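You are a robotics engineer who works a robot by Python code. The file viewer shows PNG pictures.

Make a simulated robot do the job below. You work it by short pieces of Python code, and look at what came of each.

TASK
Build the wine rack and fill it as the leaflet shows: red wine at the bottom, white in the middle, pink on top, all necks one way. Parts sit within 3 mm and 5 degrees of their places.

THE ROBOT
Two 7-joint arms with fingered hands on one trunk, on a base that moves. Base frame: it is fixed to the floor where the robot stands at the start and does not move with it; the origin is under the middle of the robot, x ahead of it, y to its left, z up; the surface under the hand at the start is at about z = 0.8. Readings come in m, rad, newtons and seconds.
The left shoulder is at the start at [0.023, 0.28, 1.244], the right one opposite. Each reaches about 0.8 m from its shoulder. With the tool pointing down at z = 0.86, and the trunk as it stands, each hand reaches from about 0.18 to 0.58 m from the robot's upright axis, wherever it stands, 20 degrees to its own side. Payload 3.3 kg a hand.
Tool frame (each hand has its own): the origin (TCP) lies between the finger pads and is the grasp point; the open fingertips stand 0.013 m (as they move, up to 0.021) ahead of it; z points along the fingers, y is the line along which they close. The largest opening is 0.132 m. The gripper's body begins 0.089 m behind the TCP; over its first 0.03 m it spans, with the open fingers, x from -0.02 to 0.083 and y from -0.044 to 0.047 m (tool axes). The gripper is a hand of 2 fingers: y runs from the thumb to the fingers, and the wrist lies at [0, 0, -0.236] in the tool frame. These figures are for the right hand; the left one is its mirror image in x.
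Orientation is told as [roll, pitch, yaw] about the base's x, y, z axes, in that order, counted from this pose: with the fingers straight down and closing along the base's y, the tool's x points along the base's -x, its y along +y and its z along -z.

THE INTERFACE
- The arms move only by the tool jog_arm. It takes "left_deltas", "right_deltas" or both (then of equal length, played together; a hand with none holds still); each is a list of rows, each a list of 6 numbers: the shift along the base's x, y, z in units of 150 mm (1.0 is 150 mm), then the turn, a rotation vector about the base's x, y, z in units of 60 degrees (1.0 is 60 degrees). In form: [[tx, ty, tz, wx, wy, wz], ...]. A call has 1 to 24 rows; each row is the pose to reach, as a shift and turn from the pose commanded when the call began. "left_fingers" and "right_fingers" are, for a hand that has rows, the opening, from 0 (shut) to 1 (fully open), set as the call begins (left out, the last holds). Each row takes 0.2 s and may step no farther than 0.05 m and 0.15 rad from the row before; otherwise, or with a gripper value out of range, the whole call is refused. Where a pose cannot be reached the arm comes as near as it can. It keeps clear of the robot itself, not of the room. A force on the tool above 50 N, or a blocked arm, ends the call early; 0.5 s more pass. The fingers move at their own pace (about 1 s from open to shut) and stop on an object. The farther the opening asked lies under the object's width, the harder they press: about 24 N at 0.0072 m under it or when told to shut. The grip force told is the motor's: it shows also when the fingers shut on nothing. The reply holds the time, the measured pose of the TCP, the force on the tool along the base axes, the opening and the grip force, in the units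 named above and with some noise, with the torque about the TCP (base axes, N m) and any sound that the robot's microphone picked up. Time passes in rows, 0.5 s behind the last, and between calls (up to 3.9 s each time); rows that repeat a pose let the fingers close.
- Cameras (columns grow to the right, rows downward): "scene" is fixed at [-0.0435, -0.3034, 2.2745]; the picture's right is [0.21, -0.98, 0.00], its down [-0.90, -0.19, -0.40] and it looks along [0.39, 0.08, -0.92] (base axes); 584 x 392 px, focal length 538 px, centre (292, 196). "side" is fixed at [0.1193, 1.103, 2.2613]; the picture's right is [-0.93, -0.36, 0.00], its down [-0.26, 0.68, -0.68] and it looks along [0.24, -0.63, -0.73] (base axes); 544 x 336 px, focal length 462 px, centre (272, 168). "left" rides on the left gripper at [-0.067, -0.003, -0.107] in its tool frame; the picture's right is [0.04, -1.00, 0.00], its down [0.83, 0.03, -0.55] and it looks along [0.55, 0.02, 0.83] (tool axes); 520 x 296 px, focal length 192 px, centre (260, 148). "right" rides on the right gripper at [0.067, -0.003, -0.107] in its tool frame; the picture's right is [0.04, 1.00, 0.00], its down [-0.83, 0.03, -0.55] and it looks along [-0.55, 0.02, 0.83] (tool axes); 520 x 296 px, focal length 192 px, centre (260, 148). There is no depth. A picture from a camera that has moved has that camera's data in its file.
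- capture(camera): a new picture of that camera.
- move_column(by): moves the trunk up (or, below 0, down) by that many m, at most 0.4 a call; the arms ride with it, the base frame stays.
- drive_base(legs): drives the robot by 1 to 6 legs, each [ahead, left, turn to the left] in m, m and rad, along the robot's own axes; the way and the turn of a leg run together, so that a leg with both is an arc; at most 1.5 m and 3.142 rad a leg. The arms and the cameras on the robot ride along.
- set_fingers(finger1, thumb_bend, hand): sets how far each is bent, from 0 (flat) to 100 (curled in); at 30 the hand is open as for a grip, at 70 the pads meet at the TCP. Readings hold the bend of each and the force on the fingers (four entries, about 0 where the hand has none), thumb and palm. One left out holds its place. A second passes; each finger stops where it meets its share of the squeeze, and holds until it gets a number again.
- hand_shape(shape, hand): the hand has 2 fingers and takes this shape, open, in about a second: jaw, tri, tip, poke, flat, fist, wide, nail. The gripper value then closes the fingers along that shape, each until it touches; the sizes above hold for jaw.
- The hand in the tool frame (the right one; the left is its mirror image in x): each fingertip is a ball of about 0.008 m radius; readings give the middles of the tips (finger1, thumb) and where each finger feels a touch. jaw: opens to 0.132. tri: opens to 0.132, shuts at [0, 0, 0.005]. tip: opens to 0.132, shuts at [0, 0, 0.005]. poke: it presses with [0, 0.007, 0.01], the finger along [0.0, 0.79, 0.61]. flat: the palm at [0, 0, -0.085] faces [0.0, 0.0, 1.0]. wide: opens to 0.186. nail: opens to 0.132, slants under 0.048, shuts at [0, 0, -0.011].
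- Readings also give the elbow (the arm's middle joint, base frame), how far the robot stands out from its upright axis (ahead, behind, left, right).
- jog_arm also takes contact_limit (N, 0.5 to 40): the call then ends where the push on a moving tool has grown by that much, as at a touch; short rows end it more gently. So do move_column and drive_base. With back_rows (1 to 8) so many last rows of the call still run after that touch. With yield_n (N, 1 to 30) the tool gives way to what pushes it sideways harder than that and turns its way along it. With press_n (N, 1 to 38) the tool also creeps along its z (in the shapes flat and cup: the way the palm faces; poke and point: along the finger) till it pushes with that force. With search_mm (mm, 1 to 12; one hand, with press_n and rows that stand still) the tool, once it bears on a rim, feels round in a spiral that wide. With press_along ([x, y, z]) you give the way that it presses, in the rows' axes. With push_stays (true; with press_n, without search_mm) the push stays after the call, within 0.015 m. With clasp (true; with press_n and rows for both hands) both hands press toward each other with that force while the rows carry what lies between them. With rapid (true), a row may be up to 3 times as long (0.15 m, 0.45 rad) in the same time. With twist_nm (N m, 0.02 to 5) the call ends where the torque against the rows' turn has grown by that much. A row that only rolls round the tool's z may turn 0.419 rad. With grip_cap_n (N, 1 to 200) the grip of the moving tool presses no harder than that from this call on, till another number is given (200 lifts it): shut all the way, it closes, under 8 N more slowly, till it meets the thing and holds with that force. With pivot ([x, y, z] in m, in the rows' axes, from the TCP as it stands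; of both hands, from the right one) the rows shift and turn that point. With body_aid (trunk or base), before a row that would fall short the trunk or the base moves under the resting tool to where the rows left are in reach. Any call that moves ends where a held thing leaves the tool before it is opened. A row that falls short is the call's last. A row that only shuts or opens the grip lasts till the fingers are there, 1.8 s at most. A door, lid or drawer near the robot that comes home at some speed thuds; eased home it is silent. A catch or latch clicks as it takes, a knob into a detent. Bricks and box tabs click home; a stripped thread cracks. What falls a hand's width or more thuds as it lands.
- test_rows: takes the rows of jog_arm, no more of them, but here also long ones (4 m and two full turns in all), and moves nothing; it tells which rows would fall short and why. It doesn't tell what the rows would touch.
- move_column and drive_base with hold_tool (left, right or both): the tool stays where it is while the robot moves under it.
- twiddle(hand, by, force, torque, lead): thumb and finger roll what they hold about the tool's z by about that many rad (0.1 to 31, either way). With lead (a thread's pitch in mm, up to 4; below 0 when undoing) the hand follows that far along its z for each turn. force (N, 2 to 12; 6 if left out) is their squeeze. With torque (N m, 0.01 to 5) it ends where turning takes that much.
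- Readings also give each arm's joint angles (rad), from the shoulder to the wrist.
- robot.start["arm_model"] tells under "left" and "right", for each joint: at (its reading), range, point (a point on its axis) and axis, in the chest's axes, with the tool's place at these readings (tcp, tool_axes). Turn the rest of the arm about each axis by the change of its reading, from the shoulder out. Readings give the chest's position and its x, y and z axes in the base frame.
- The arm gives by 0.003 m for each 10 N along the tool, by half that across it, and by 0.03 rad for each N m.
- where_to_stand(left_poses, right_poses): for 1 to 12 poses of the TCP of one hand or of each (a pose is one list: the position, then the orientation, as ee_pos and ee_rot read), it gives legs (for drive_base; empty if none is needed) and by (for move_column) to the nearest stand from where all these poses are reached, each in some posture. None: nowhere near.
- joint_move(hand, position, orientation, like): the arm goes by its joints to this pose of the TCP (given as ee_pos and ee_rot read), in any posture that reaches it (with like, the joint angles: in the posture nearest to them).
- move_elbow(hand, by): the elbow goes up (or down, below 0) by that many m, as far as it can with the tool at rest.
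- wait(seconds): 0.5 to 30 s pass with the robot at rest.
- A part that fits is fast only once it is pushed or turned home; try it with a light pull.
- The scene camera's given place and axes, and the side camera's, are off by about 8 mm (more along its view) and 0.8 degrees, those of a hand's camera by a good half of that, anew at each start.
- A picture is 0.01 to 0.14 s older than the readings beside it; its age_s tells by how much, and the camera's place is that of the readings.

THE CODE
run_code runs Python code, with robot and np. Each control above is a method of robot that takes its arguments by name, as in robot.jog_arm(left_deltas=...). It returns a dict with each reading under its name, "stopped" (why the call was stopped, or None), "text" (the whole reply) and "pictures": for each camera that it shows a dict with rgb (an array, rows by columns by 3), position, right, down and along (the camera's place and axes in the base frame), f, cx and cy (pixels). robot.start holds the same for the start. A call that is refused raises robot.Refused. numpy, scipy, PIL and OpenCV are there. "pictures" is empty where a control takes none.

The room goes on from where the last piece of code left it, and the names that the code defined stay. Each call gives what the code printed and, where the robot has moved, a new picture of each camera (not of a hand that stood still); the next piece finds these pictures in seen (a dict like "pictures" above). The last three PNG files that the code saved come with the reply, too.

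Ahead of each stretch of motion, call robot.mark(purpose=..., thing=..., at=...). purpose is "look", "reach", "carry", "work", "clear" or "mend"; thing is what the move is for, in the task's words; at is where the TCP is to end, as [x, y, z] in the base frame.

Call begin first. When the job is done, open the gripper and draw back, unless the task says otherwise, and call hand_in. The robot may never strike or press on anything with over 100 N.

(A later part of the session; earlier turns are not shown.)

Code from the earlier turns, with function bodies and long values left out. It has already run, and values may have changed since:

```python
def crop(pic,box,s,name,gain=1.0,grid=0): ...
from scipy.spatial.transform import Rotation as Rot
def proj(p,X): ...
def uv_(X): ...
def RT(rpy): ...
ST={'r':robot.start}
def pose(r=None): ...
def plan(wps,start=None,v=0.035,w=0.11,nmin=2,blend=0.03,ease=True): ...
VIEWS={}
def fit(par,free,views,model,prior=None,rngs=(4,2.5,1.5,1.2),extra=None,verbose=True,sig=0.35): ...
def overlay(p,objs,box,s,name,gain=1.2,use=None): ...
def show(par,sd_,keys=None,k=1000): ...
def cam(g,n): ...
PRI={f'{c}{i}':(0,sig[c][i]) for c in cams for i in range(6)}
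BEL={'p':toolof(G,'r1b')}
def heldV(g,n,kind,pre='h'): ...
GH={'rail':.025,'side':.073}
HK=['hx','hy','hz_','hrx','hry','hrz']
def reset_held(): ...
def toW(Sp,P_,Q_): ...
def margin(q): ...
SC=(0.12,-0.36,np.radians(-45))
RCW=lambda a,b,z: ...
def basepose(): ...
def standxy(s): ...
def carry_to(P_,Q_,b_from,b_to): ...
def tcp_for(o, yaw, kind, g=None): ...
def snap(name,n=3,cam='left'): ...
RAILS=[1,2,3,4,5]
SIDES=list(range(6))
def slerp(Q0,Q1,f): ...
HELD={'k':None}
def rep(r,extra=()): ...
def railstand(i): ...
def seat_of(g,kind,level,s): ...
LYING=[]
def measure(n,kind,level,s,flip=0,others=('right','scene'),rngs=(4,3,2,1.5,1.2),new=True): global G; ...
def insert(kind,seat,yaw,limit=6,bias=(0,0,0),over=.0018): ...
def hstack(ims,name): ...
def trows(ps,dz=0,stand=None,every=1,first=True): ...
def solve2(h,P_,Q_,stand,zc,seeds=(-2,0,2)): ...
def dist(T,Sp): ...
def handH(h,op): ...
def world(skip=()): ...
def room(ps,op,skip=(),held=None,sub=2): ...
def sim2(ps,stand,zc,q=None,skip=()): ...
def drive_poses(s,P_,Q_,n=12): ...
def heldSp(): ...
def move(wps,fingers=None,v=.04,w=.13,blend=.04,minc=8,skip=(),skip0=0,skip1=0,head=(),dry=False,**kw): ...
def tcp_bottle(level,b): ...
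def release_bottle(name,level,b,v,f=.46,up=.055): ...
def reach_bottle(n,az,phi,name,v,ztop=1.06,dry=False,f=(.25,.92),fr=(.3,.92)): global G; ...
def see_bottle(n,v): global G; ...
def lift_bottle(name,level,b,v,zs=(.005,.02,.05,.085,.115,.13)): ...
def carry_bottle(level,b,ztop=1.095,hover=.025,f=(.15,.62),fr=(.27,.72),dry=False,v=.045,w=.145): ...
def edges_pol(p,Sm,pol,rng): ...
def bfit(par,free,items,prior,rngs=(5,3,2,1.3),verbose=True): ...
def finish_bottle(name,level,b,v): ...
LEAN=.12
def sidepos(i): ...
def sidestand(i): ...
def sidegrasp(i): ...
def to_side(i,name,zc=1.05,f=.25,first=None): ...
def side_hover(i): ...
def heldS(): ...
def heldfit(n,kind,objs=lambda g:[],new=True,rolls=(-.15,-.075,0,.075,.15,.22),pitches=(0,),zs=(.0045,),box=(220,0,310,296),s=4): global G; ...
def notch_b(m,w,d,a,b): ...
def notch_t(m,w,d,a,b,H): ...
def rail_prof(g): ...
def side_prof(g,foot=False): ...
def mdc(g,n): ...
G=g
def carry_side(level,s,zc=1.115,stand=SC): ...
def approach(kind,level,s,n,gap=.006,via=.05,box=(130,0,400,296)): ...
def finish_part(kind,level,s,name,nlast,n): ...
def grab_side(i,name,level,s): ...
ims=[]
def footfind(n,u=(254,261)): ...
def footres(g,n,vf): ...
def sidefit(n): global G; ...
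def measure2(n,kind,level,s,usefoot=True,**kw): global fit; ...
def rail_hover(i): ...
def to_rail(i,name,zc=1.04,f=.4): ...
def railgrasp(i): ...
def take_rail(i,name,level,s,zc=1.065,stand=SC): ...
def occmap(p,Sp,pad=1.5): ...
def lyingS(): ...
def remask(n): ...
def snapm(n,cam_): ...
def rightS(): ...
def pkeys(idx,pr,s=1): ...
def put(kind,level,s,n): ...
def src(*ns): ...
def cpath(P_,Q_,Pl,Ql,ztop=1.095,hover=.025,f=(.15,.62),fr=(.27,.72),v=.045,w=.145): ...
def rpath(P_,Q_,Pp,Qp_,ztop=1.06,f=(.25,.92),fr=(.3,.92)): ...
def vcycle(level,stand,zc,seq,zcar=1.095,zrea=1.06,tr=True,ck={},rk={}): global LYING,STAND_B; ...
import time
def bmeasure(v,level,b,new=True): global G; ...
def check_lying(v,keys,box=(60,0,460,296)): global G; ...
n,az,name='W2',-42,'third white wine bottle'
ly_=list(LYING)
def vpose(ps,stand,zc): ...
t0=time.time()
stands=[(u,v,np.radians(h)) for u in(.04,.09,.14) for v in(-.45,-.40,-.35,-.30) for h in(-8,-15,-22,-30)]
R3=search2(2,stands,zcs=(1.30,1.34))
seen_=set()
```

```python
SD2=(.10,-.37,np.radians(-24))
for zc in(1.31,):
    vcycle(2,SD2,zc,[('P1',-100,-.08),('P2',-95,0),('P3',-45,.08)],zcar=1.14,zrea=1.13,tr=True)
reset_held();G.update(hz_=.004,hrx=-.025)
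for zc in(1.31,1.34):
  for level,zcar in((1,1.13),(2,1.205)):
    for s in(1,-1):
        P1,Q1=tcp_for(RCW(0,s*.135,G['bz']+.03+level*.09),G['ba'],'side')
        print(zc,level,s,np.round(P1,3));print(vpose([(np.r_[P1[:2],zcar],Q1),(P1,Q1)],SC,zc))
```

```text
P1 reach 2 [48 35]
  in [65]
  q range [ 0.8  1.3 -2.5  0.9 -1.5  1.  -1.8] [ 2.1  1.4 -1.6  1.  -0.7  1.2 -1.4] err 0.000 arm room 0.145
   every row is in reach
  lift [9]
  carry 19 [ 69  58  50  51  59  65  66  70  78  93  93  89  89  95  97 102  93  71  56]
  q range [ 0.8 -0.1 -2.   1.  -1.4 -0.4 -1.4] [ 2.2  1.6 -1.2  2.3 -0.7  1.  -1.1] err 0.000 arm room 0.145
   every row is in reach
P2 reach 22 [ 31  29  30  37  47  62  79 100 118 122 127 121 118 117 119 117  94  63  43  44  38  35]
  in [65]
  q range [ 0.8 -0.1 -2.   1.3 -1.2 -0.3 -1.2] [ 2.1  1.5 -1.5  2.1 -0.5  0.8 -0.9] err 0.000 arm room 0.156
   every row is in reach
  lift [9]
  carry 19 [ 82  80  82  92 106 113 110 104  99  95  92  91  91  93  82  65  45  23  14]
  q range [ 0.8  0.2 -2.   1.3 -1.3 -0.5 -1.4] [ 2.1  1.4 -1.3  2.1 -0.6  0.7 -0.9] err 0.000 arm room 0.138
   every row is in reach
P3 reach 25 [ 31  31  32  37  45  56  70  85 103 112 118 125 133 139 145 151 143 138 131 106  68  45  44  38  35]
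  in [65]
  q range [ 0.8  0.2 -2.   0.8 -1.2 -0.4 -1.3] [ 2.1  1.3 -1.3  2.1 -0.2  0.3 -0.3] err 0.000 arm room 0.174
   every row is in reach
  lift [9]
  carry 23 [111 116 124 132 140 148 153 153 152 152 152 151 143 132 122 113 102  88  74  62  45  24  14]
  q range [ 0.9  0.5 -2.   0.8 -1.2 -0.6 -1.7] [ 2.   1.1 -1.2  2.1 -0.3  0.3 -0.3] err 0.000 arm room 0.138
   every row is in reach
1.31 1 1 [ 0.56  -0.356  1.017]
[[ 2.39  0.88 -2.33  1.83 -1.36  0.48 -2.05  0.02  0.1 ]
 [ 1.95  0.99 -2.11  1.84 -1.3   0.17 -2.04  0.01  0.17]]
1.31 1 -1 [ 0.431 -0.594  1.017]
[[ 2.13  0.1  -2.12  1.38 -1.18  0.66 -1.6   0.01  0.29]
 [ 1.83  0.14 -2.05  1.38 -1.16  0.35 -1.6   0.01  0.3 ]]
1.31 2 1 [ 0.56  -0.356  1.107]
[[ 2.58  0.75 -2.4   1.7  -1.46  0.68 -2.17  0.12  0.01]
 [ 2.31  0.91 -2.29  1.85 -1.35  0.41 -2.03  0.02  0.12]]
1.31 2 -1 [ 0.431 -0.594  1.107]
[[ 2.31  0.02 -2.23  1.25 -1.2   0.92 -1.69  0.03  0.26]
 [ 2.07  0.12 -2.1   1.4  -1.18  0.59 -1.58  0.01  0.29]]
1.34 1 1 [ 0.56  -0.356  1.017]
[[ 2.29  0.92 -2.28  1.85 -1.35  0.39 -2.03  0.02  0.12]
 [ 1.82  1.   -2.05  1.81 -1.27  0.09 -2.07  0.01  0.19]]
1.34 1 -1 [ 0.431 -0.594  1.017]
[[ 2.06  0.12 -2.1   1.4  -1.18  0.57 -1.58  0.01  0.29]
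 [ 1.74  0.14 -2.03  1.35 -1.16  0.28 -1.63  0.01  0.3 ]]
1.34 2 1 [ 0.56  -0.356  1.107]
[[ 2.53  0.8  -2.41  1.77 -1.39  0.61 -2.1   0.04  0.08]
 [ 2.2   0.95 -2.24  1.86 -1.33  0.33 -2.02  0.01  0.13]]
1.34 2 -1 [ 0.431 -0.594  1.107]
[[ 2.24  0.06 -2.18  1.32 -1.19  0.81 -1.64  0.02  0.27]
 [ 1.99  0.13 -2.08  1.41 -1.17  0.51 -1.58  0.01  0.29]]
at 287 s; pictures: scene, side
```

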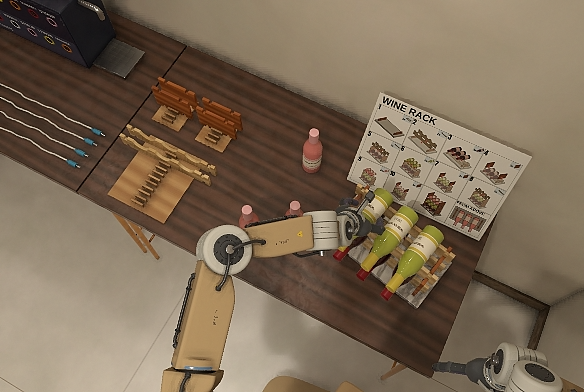

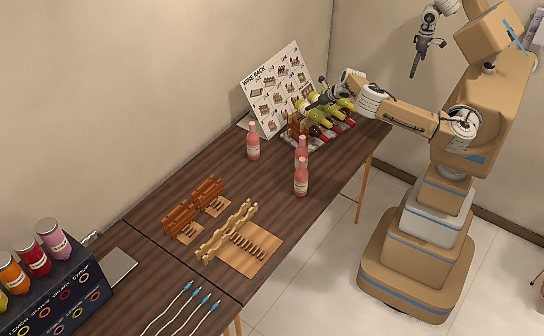

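```python
DZ=.076
def rightroom(b0,s,dz=0):
    Pr,Qr=np.array(ST['r']['right_ee_pos'])+[0,0,dz],RT(ST['r']['right_ee_rot']);T=world()
    return min(dist(T,toW(handH('right',.132),*p)) for p in drive_poses(s,Pr,Qr))*1000
i=4;Pg,Qg=sidegrasp(i);Ph,Qh=carry_to(np.r_[Pg[:2],1.07],Qg,standxy(sidestand(i)),basepose());P_,Q_=BEL['p'];P_=P_+[0,0,DZ]
print(P_,Ph,np.degrees(Rot.from_matrix(Qh@Q_.T).as_rotvec()))
ps=plan([(Ph,Qh)],start=(P_,Q_),v=.044,w=.145);print(len(ps),room([(P_,Q_)]+ps,.06));print(trows([(P_,Q_)]+ps,DZ,first=False))
b=basepose();o=sim2([(P_,Q_)]+ps,(*uv_(np.r_[b[:2],0])[:2],b[2]),1.244+DZ,q=np.array(ST['r']['left_joint angles']));print(np.round(o[::2],2))
print(room(drive_poses(sidestand(i),Ph,Qh),.02,sub=1),rightroom(b,sidestand(i),DZ))
```

```text
[ 0.5017 -0.3897  1.0956] [0.3539 0.0449 1.07  ] [-40.1684  33.309  128.6669]
19 [ 91  89  89  90  81  78  79  86  88  82  82  85  81  81  87 100 120 141 155]
every row is in reach
  q range [ 1.7  0.3 -2.3  1.4 -1.4 -0.4 -2.3] [ 2.2  1.1 -1.8  1.9 -0.8  0.2 -0.7] err 0.000 arm room 0.243
[[ 1.79  0.29 -1.95  1.41 -0.8  -0.24 -2.35  0.    0.24]
 [ 1.75  0.39 -1.84  1.53 -0.95 -0.35 -2.15  0.    0.25]
 [ 1.75  0.48 -1.79  1.66 -1.11 -0.41 -1.84  0.    0.26]
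 [ 1.8   0.56 -1.84  1.76 -1.19 -0.39 -1.52  0.    0.27]
 [ 1.87  0.64 -1.92  1.83 -1.23 -0.32 -1.24  0.    0.28]
 [ 1.94  0.73 -1.99  1.86 -1.25 -0.24 -1.02  0.    0.28]
 [ 1.99  0.83 -2.04  1.86 -1.28 -0.15 -0.87  0.    0.27]
 [ 2.04  0.94 -2.1   1.82 -1.31 -0.05 -0.76  0.    0.28]
 [ 2.1   1.04 -2.17  1.72 -1.34  0.05 -0.69  0.    0.28]
 [ 2.15  1.1  -2.24  1.6  -1.36  0.14 -0.66  0.    0.29]]
[159 159 163 171 184 200 200 200 185 173 167 163] 277.12872718680273
at 287 s; pictures: scene, side
```

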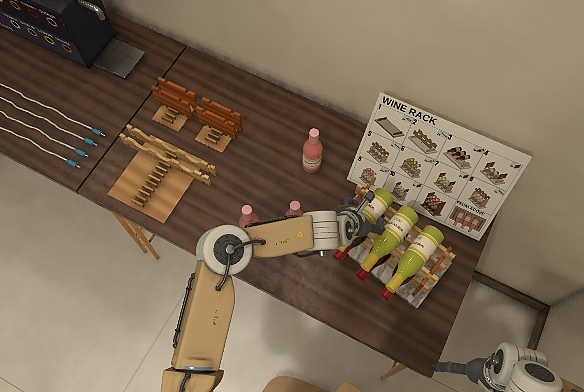

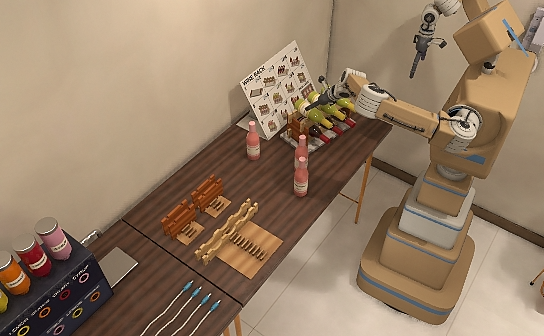

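```python
i,name=4,'third side board';Pg,Qg=sidegrasp(i)
robot.mark(purpose='reach',thing=name,at=Pg.tolist())
r=robot.move_column(by=DZ);ST['r']=r;rep(r);BEL['p']=pose();print(r['chest position'],r['chest axes'],r['right_ee_pos'],r['stopped'])
Ph,Qh=carry_to(np.r_[Pg[:2],1.04],Qg,standxy(sidestand(i)),basepose())
to_side(i,name,zc=1.04,first=[(Ph,Qh)])
```

```text
t 288.1  pos [ 0.503  -0.3892  1.094 ] rot [  0.  -40.7 -28.1] F [-0.4, 0.4, -0.2] T [0.01, -0.04, 0.0] w 0.0587 ff 0.1 0.0 q [ 1.78  0.3  -1.9   1.39 -0.82 -0.26 -2.39]
[-0.1087, -0.4041, 1.3235] [[0.987, -0.1607, -0.0086], [0.1607, 0.987, 0.0003], [0.0084, -0.0017, 1.0]] [0.1357, -0.6454, 1.2117] None
rows 19 room [ 88  84  84  84  73  68  68  75  76  69  68  66  60  59  66  82 105 128 143]
t 292.4  pos [0.3524 0.0449 1.0423] rot [ -6.9  -0.3 110.5] F [-0.3, 0.1, 0.6] T [-0.01, 0.01, 0.03] w 0.0156 ff 0.1 0.1 q [ 1.96  1.14 -2.05  1.55 -1.38  0.06 -0.67]
drive room 135 277
t 295.7  pos [0.7676 0.0986 1.0409] rot [-6.6 -0.2 74.8] F [-0.8, -0.4, -0.1] T [-0.03, 0.0, 0.01] w 0.0156 ff 0.0 0.1 q [ 1.96  1.14 -2.05  1.54 -1.37  0.06 -0.67]
base off [ 0.002   0.006  -0.0026]
rows 5 room [117  84  50  26  15]
t 297.7  pos [0.7652 0.0916 0.9203] rot [-7.1 -0.2 74.8] F [0.1, -0.2, 0.5] T [0.01, 0.02, -0.02] w 0.0156 ff 0.0 0.0 q [ 1.6   1.08 -2.08  1.43 -1.01 -0.02 -0.68]
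{'s4a': (1279, 0.19)}
s4a_0=-0.71(0.10)  s4a_1=-2.07(0.08)  s4a_2=1.07(0.08)  s4a_3=-1.04(0.43)  s4a_4=1.34(0.47)  s4a_5=-1.42(0.27)
off [-0.0018 -0.0018  0.0346] [-7.0624 -0.0184 74.8233]
at 298 s; pictures: scene, right, left, side, a.png
```

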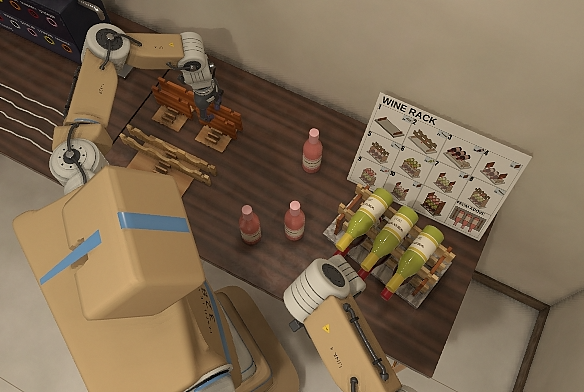

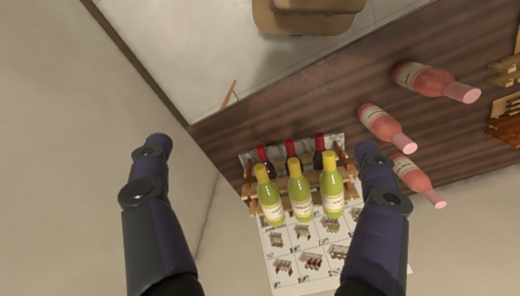

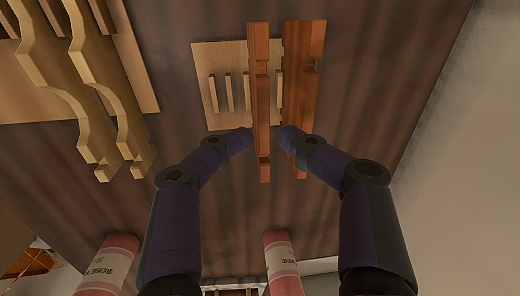

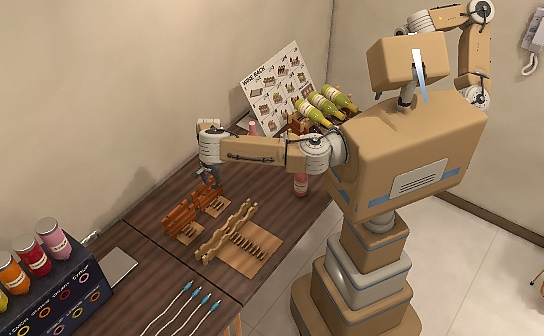

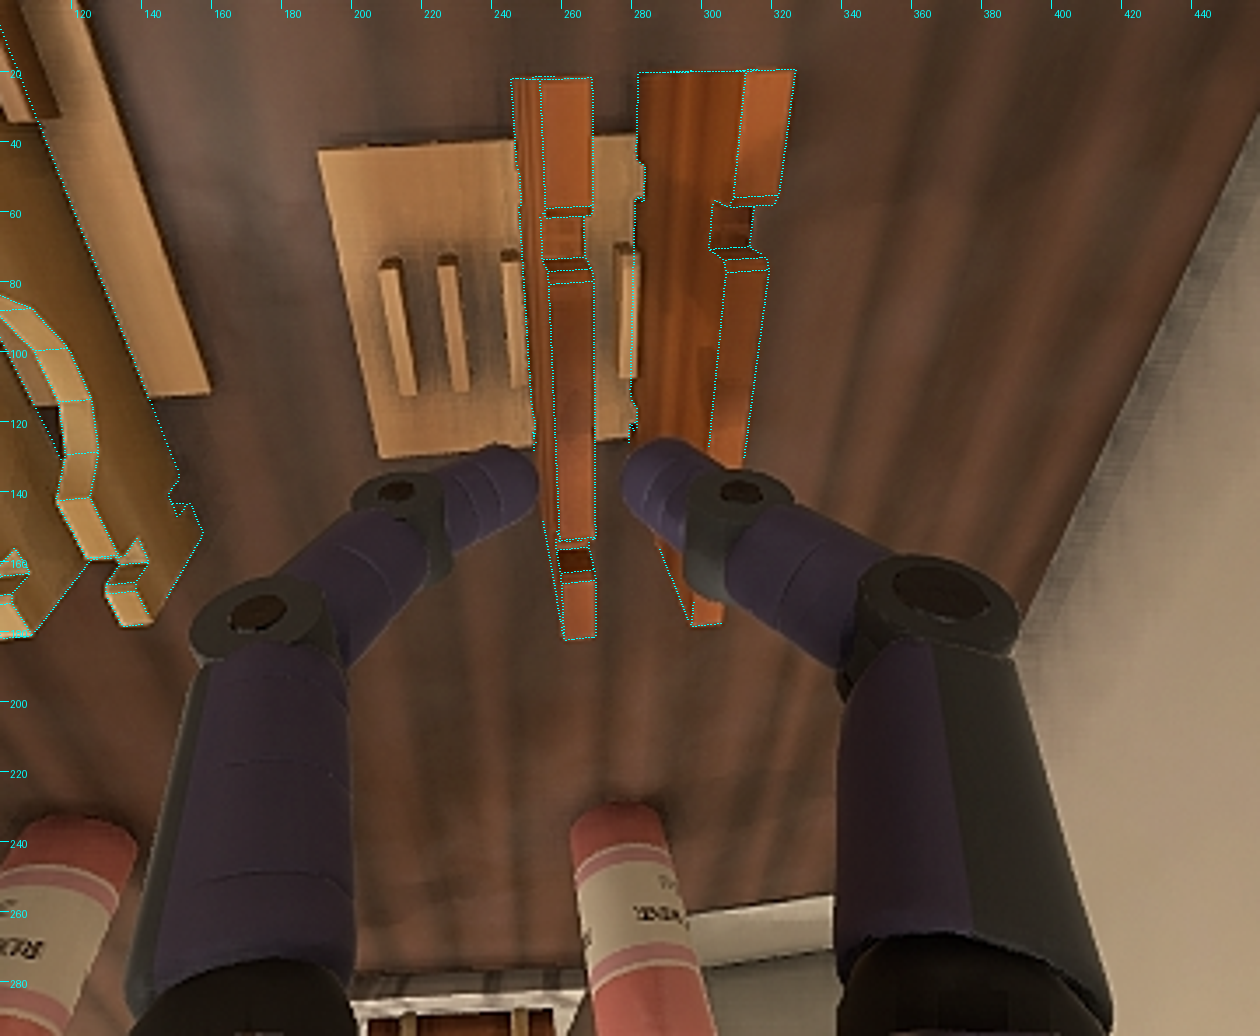

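```python
grab_side(i,name,1,-1);sidefit('s4b')
```

```text
t 299.6  pos [0.767  0.0934 0.8862] rot [-6.9 -0.2 74.3] F [-0.8, 0.7, 0.8] T [0.01, 0.0, -0.03] w 0.0156 ff 0.0 0.0 q [ 1.49  1.03 -2.08  1.34 -0.91 -0.01 -0.71]
t 300.8  pos [0.7669 0.0937 0.8861] rot [-6.9 -0.2 74.3] F [0.1, 0.4, -0.1] T [-0.01, 0.06, 0.03] w 0.0071 ff 21.4 20.7 q [ 1.49  1.03 -2.08  1.34 -0.91 -0.01 -0.71]
[[0.0005, 0.0049, 0.0047], [-0.0002, -0.0042, 0.0028]]
t 302.4  pos [0.7692 0.0942 0.9919] rot [-7.  -0.1 74.3] F [0.3, -1.3, -0.4] T [-0.01, 0.03, -0.04] w 0.0071 ff 21.0 20.8 q [ 1.79  1.13 -2.04  1.51 -1.23  0.01 -0.69]
51.5 [ 0.7  0.2  4.6  7.9 14.7 -5.3]
51.5 [ 0.7  0.1  4.6  8.3 14.8 -5.3]
51.5 [ 0.7  0.1  4.6  8.3 14.8 -5.3]
{'s4b': (267, 0.3)}
foot 25.09999999999995
hx=0.35(0.05)  hy=0.21(0.06)  hz_=3.94(0.11)  hrx=4.47(5.69)  hry=3.00(1.05)  hrz=-5.38(0.65)
at 302 s; pictures: scene, left, side, a.png
```

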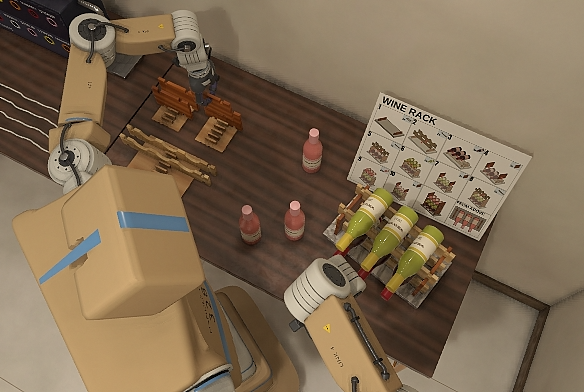

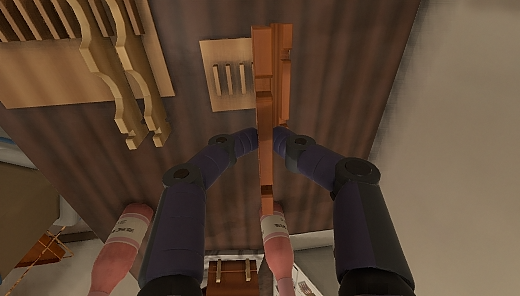

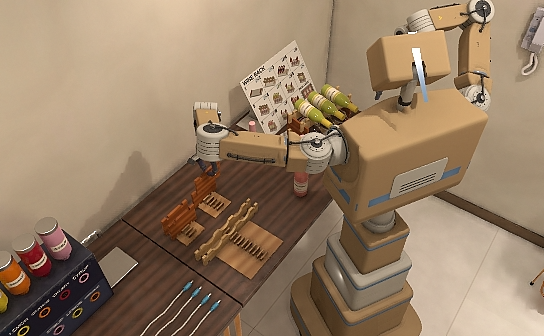

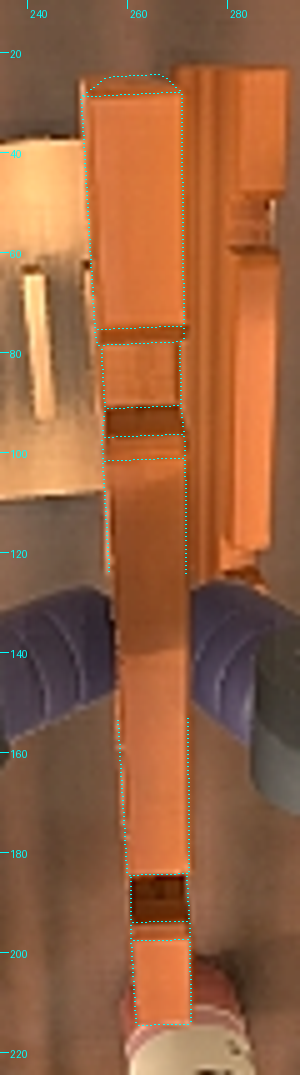

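```python
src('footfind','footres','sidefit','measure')
a=crop(VIEWS['s4b'],(240,14,290,44),16,'a.png',1.8);b=crop(VIEWS['s0b'],(240,14,290,44),16,'b.png',1.8)
seat,yaw=seat_of(G,'side',1,-1);P1,Q1=tcp_for(seat,yaw,'side');Ph,Qh=carry_to(np.r_[P1[:2],1.13],Q1,standxy(SC),basepose());P_,Q_=BEL['p']
ps=move([(P_+(Ph-P_)*[.4,.4,.55],slerp(Q_,Qh,.3)),(Ph,Qh)],v=.04,w=.14,dry=True);print(room(drive_poses(SC,Ph,Qh),.009,held=heldSp(),sub=1))
```

```text
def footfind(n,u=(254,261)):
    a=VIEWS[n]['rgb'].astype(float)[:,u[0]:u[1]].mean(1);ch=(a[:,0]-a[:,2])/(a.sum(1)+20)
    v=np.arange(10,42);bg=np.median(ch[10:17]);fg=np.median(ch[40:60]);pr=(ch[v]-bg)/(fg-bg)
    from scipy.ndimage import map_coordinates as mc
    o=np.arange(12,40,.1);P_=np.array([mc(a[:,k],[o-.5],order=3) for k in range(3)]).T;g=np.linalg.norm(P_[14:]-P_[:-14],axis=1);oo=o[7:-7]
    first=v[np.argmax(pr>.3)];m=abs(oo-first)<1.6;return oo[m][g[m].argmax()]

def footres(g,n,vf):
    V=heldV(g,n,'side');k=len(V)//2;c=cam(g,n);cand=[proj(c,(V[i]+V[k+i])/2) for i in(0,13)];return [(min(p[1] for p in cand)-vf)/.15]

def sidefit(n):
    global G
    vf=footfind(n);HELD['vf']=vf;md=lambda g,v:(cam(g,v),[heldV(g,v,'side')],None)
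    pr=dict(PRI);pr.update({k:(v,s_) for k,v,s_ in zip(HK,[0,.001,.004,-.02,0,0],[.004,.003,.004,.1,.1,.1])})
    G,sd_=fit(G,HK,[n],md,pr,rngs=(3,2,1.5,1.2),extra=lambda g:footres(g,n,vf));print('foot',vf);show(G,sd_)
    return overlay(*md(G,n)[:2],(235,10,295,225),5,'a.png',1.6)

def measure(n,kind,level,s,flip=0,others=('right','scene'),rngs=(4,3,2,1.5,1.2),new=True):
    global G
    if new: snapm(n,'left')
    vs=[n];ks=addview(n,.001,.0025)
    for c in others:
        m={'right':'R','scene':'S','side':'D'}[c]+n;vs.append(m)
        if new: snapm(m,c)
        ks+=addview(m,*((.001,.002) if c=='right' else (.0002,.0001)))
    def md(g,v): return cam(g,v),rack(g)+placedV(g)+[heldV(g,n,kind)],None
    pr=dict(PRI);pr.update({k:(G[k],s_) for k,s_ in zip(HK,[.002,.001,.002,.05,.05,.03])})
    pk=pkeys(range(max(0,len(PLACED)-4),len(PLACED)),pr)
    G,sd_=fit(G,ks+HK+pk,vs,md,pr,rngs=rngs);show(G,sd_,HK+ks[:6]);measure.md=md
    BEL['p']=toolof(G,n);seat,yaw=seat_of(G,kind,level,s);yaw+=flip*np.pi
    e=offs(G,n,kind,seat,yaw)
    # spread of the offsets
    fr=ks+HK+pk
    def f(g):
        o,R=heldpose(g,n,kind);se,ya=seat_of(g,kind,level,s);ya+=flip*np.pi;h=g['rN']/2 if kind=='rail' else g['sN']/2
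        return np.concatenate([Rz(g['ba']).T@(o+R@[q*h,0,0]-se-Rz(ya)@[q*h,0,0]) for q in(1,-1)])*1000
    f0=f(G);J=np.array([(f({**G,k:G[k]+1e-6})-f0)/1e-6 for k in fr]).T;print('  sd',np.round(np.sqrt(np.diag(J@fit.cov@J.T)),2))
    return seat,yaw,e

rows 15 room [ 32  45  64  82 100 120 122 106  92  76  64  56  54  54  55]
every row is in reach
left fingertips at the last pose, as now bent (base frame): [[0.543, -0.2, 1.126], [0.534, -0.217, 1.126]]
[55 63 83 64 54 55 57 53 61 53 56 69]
at 302 s; pictures: scene, side, a.png, b.png
```

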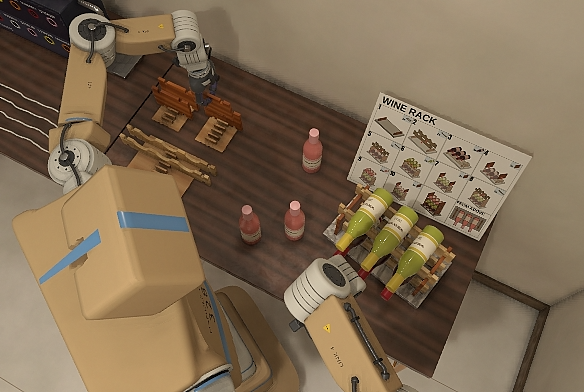

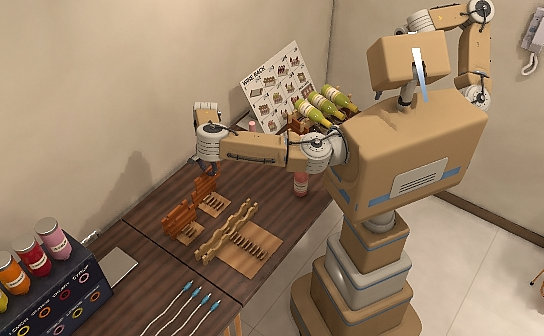

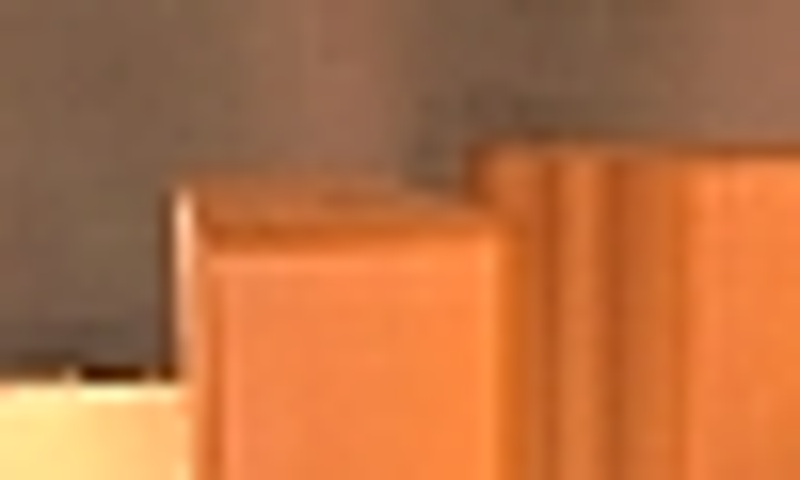

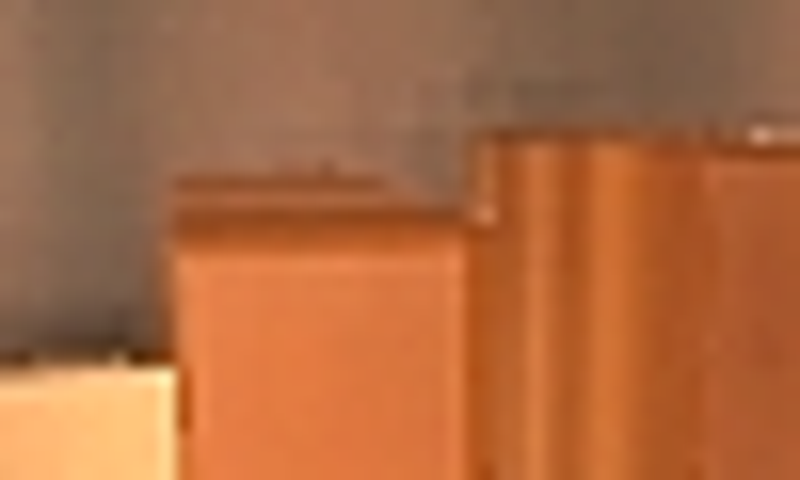

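```python
n='s4b';md=lambda g,v:(cam(g,v),[heldV(g,v,'side')],None);ims=[crop(VIEWS[n],(243,16,279,130),9,'a.png',1.8).copy()]
for hr in(.004,-.02,-.04,-.06):
    g=dict(G);g['hrx']=hr;pr=dict(PRI);pr.update({k:(v,s_) for k,v,s_ in zip(HK,[0,.001,.004,hr,0,0],[.004,.003,.004,.0005,.1,.1])})
    g,sd_=fit(g,HK,[n],md,pr,rngs=(2,1.5,1.2),extra=lambda g:footres(g,n,HELD['vf']));show(g,sd_)
    ims.append(overlay(*md(g,n)[:2],(243,16,279,130),9,'a.png',1.8).copy())
hstack(ims,'a.png');None
```

```text
Traceback (most recent call last):
  File "code106", line 1, in <module>
    n='s4b';md=lambda g,v:(cam(g,v),[heldV(g,v,'side')],None);ims=[crop(VIEWS[n],(243,16,279,130),9,'a.png',1.8).copy()]
                                                                   ^^^^^^^^^^^^^^^^^^^^^^^^^^^^^^^^^^^^^^^^^^^^^^^^^^
AttributeError: 'NoneType' object has no attribute 'copy'
at 302 s; pictures: a.png
```

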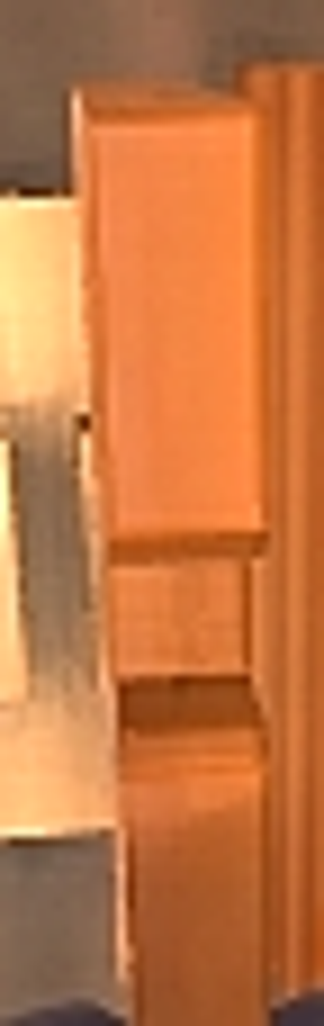

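```python
ims=[]
for hr in(.004,-.02,-.04,-.06):
    g=dict(G);g['hrx']=hr;pr=dict(PRI);pr.update({k:(v,s_) for k,v,s_ in zip(HK,[0,.001,.004,hr,0,0],[.004,.003,.004,.0005,.1,.1])})
    g,sd_=fit(g,HK,[n],md,pr,rngs=(2,1.5,1.2),extra=lambda g:footres(g,n,HELD['vf']));show(g,sd_)
    ims.append(overlay(*md(g,n)[:2],(243,16,279,130),9,'a.png',1.8).copy())
hstack(ims,'a.png');None
```

```text
{'s4b': (266, 0.3)}
hx=0.35(0.05)  hy=0.21(0.03)  hz_=3.95(0.11)  hrx=4.00(0.50)  hry=2.95(1.03)  hrz=-5.37(0.64)
{'s4b': (267, 0.29)}
hx=0.28(0.05)  hy=0.45(0.03)  hz_=3.84(0.11)  hrx=-19.96(0.50)  hry=2.46(1.00)  hrz=-5.76(0.64)
{'s4b': (267, 0.29)}
hx=0.24(0.05)  hy=0.67(0.03)  hz_=3.78(0.11)  hrx=-40.01(0.50)  hry=1.86(1.00)  hrz=-6.47(0.64)
{'s4b': (225, 0.26)}
hx=0.20(0.05)  hy=0.85(0.03)  hz_=3.69(0.11)  hrx=-59.89(0.49)  hry=1.62(1.00)  hrz=-6.86(0.65)
at 302 s; pictures: a.png
```

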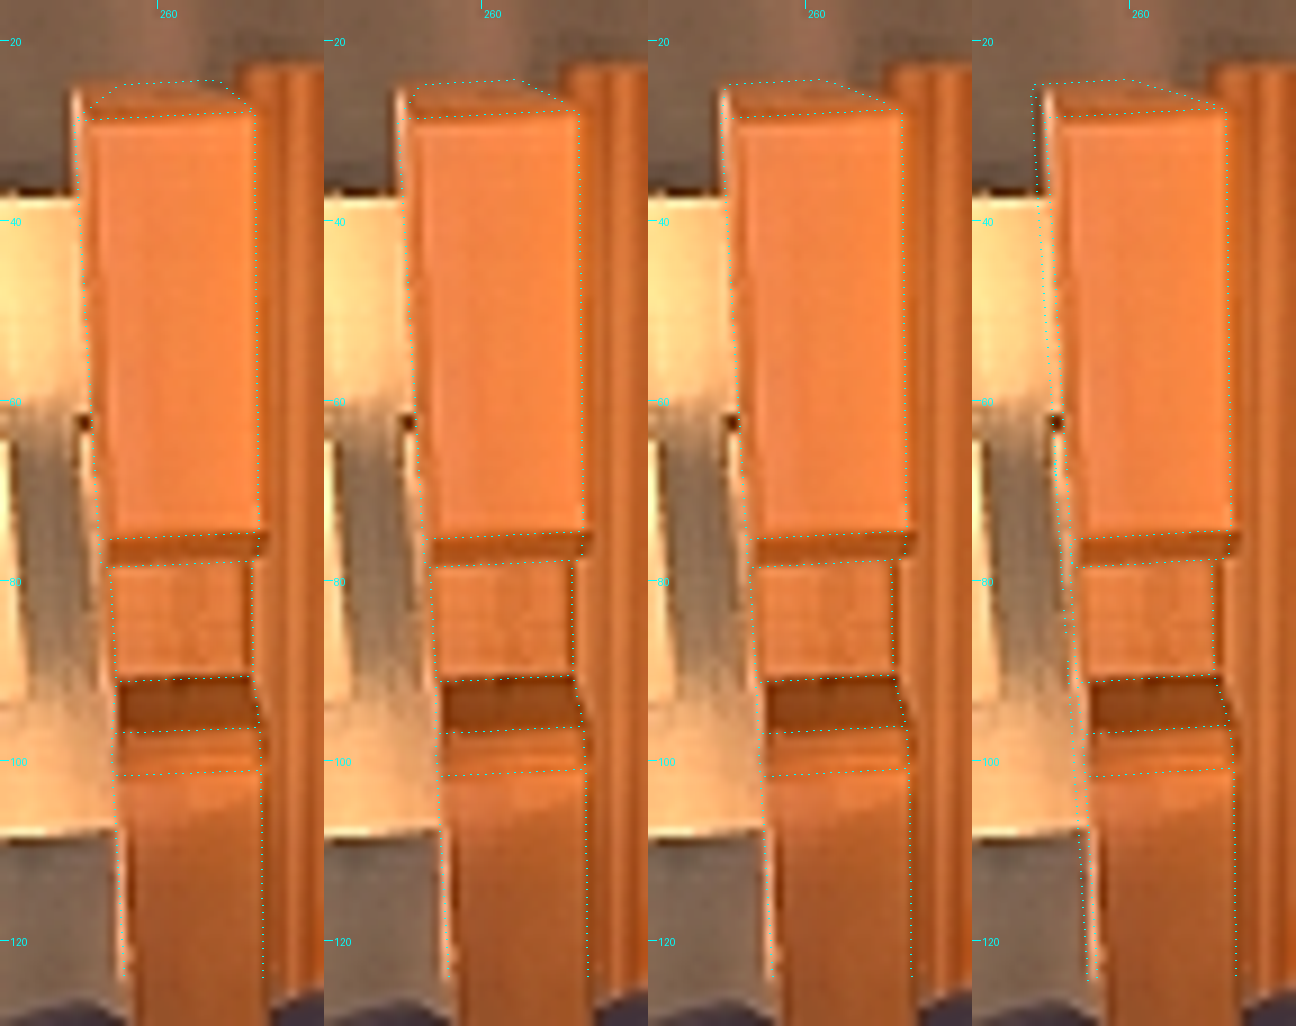

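```python
G.update(hx=.00024,hy=.0009,hz_=.0038,hrx=-.045,hry=.002,hrz=-.0065)
carry_side(1,-1,zc=1.125)
def hover(kind,level,s,n):
    mz=measure2 if kind=='side' else measure
    seat,yaw=seat_of(G,kind,level,s);P1,Q1=tcp_for(seat+[0,0,.030],yaw,kind)
    r=move([(P1+[0,0,min(.05,(BEL['p'][0][2]-P1[2])/2)],Q1),(P1,Q1)],v=.03,blend=.03,skip1=2)
    out=mz(n+'a',kind,level,s);views3(n+'a');return out
def boxof(c,X,w,h):
    u,v=proj(c,X);H,Wd=c['rgb'].shape[:2];u=int(np.clip(u,w/2,Wd-w/2));v=int(np.clip(v,h/2,H-h/2));return (u-w//2,v-h//2,u+w//2,v+h//2)
def views3(n):
    a=overlay(*measure.md(G,n)[:2],(200,0,330,296),3.5,'a.png',1.4).copy();X=BEL['p'][0]-[0,0,.05];ims=[a]
    c=cam(G,'R'+n);ims.append(overlay(*measure.md(G,'R'+n)[:2],boxof(c,X,110,148),7,'a.png',1.2).copy())
    hstack(ims,'a.png');c=cam(G,'S'+n);overlay(*measure.md(G,'S'+n)[:2],boxof(c,X,110,100),8,'b.png',1.3)
seat,yaw,e=hover('side',1,-1,'t3')
```

```text
rows 15 room [ 35  47  65  82  99 118 120 104  91  75  62  54  50  50  50]
t 306.6  pos [ 0.538  -0.2103  1.1255] rot [ -2.8  -0.4 -28.8] F [0.6, -0.4, -0.8] T [-0.03, 0.0, 0.0] w 0.0062 ff 20.7 20.7 q [ 2.09  0.15 -2.06  1.41 -1.19  0.56 -1.6 ]
drive room 48 259
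t 309.6  pos [ 0.4316 -0.5927  1.1259] rot [ -2.3   0.1 -28.6] F [-0.5, 0.8, -0.6] T [0.0, 0.01, 0.04] w 0.0062 ff 20.6 20.7 q [ 2.09  0.14 -2.07  1.39 -1.2   0.58 -1.61]
base off [ 0.0004 -0.002   0.0034]
rows 5 room [56 40 29 14  7]
t 311.0  pos [ 0.431  -0.594   1.0466] rot [ -2.6  -0.2 -28.5] F [-0.6, 0.0, 0.0] T [-0.02, 0.01, 0.0] w 0.0062 ff 20.8 20.6 q [ 1.92  0.15 -2.1   1.42 -1.1   0.4  -1.57]
{'t3a': (659, 0.18), 'Rt3a': (372, 0.2), 'St3a': (212, 0.13)}
hx=0.05(0.03)  hy=0.40(0.04)  hz_=3.38(0.11)  hrx=-30.39(3.19)  hry=4.87(0.98)  hrz=-2.56(0.73)  t3a_0=-0.38(0.26)  t3a_1=-0.57(0.32)  t3a_2=-0.33(0.23)  t3a_3=0.43(1.02)  t3a_4=0.51(0.80)  t3a_5=-0.29(0.59)
ends off (a,b,z mm): [ 0.38 -0.94 29.85] [ 0.38 -0.55 30.09] roll,pitch,yaw mrad [-15.2   3.3  -5.2]
  sd [0.13 0.29 0.24 0.13 0.29 0.23]
at 311 s; pictures: scene, right, left, side, a.png, b.png
```

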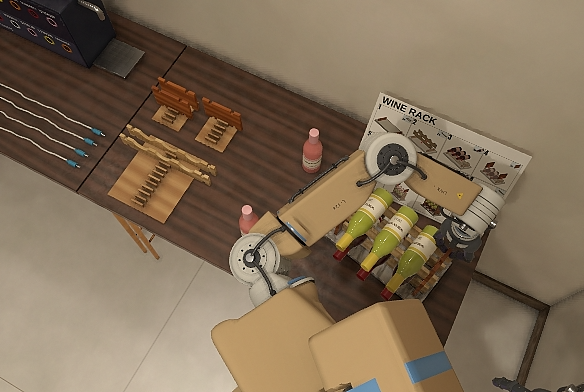

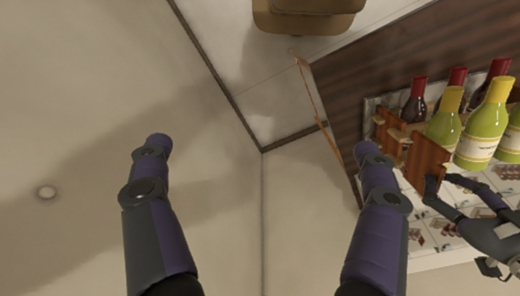

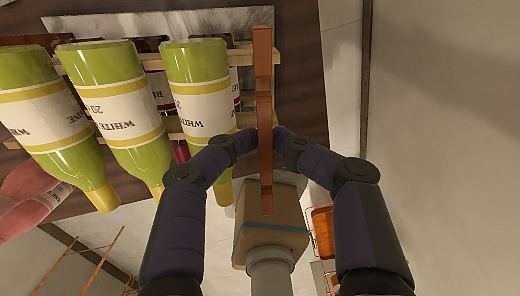

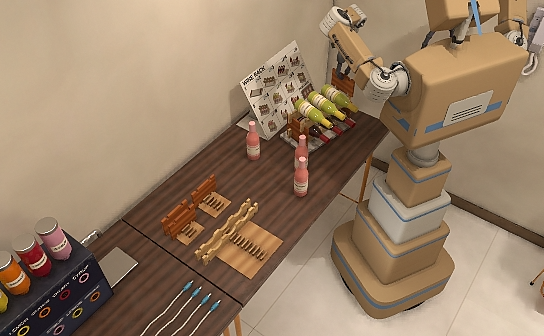

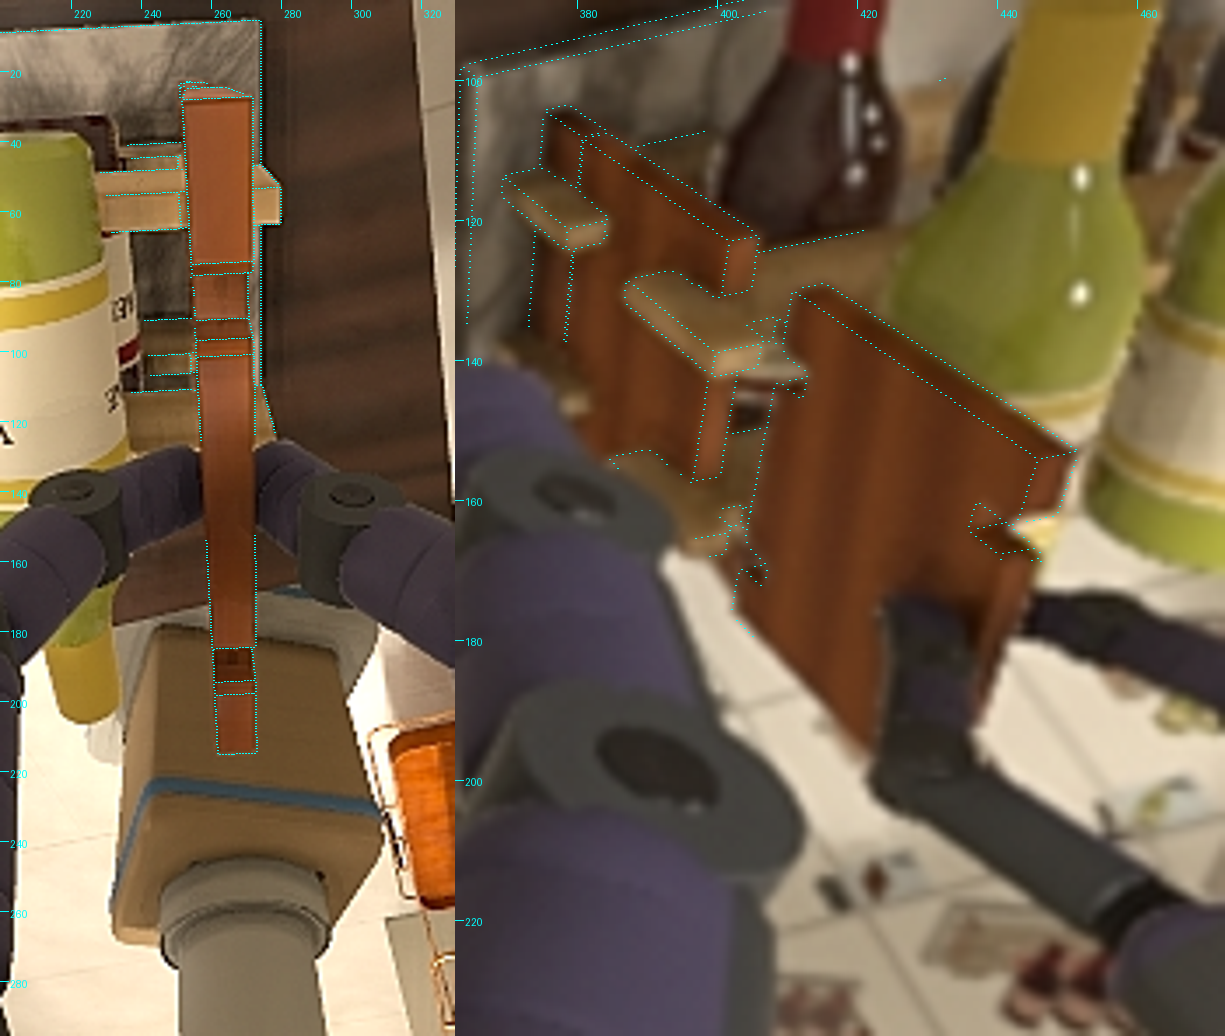

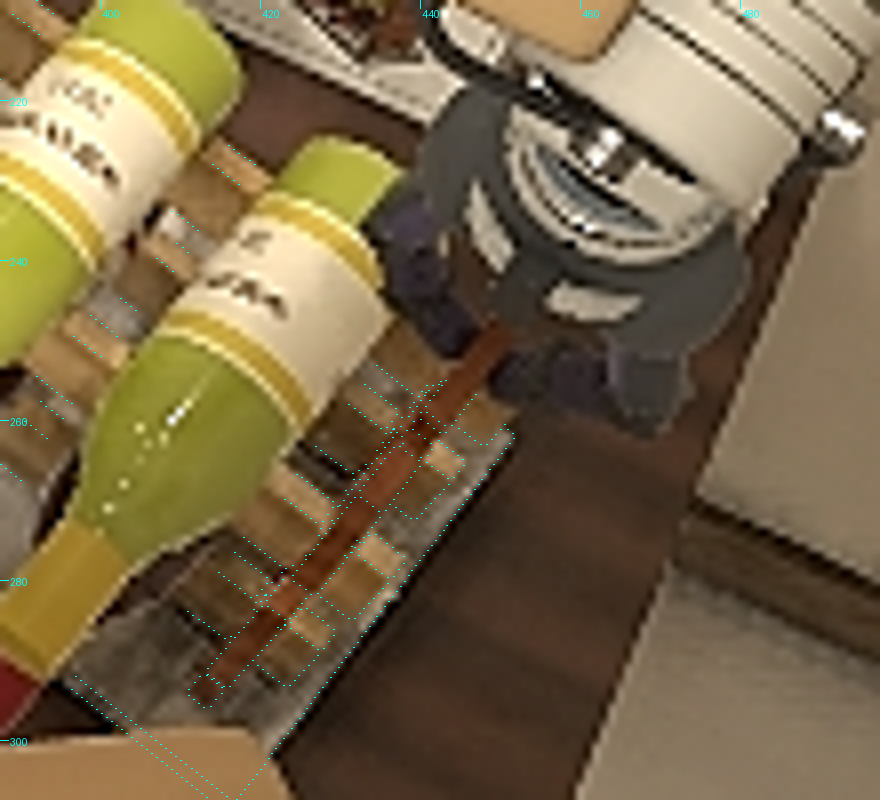

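```python
r=insert('side',seat,yaw)
seat,yaw,e=measure2('t3b','side',1,-1);views3('t3b')
```

```text
t 314.2 STOP pos [ 0.4292 -0.595   1.0164] rot [ -1.7  -0.4 -28.2] F [-0.8, -1.0, 1.0] T [0.0, -0.02, -0.01] w 0.0069 ff 22.1 22.0 q [ 1.86  0.12 -2.13  1.39 -1.07  0.36 -1.57]
  >> stopped in row 12 (left hand): the force on the tool changed by as much as was asked; the commanded pose now lies on the row's line, as far along as the tool got
z left 0.1 mm
{'t3b': (701, 0.25), 'Rt3b': (326, 0.19), 'St3b': (191, 0.12)}
hx=0.07(0.04)  hy=0.39(0.04)  hz_=3.21(0.12)  hrx=-32.56(3.55)  hry=4.29(1.01)  hrz=-2.08(0.77)  t3b_0=0.02(0.25)  t3b_1=-0.57(0.31)  t3b_2=0.20(0.23)  t3b_3=-1.57(1.12)  t3b_4=-0.56(0.81)  t3b_5=-0.65(0.58)
ends off (a,b,z mm): [ 0.56 -0.09  0.83] [ 0.56 -0.09  0.75] roll,pitch,yaw mrad [ 2.2 -1.  -0.1]
  sd [0.14 0.31 0.24 0.14 0.34 0.24]
at 314 s; pictures: scene, left, side, a.png, b.png
```

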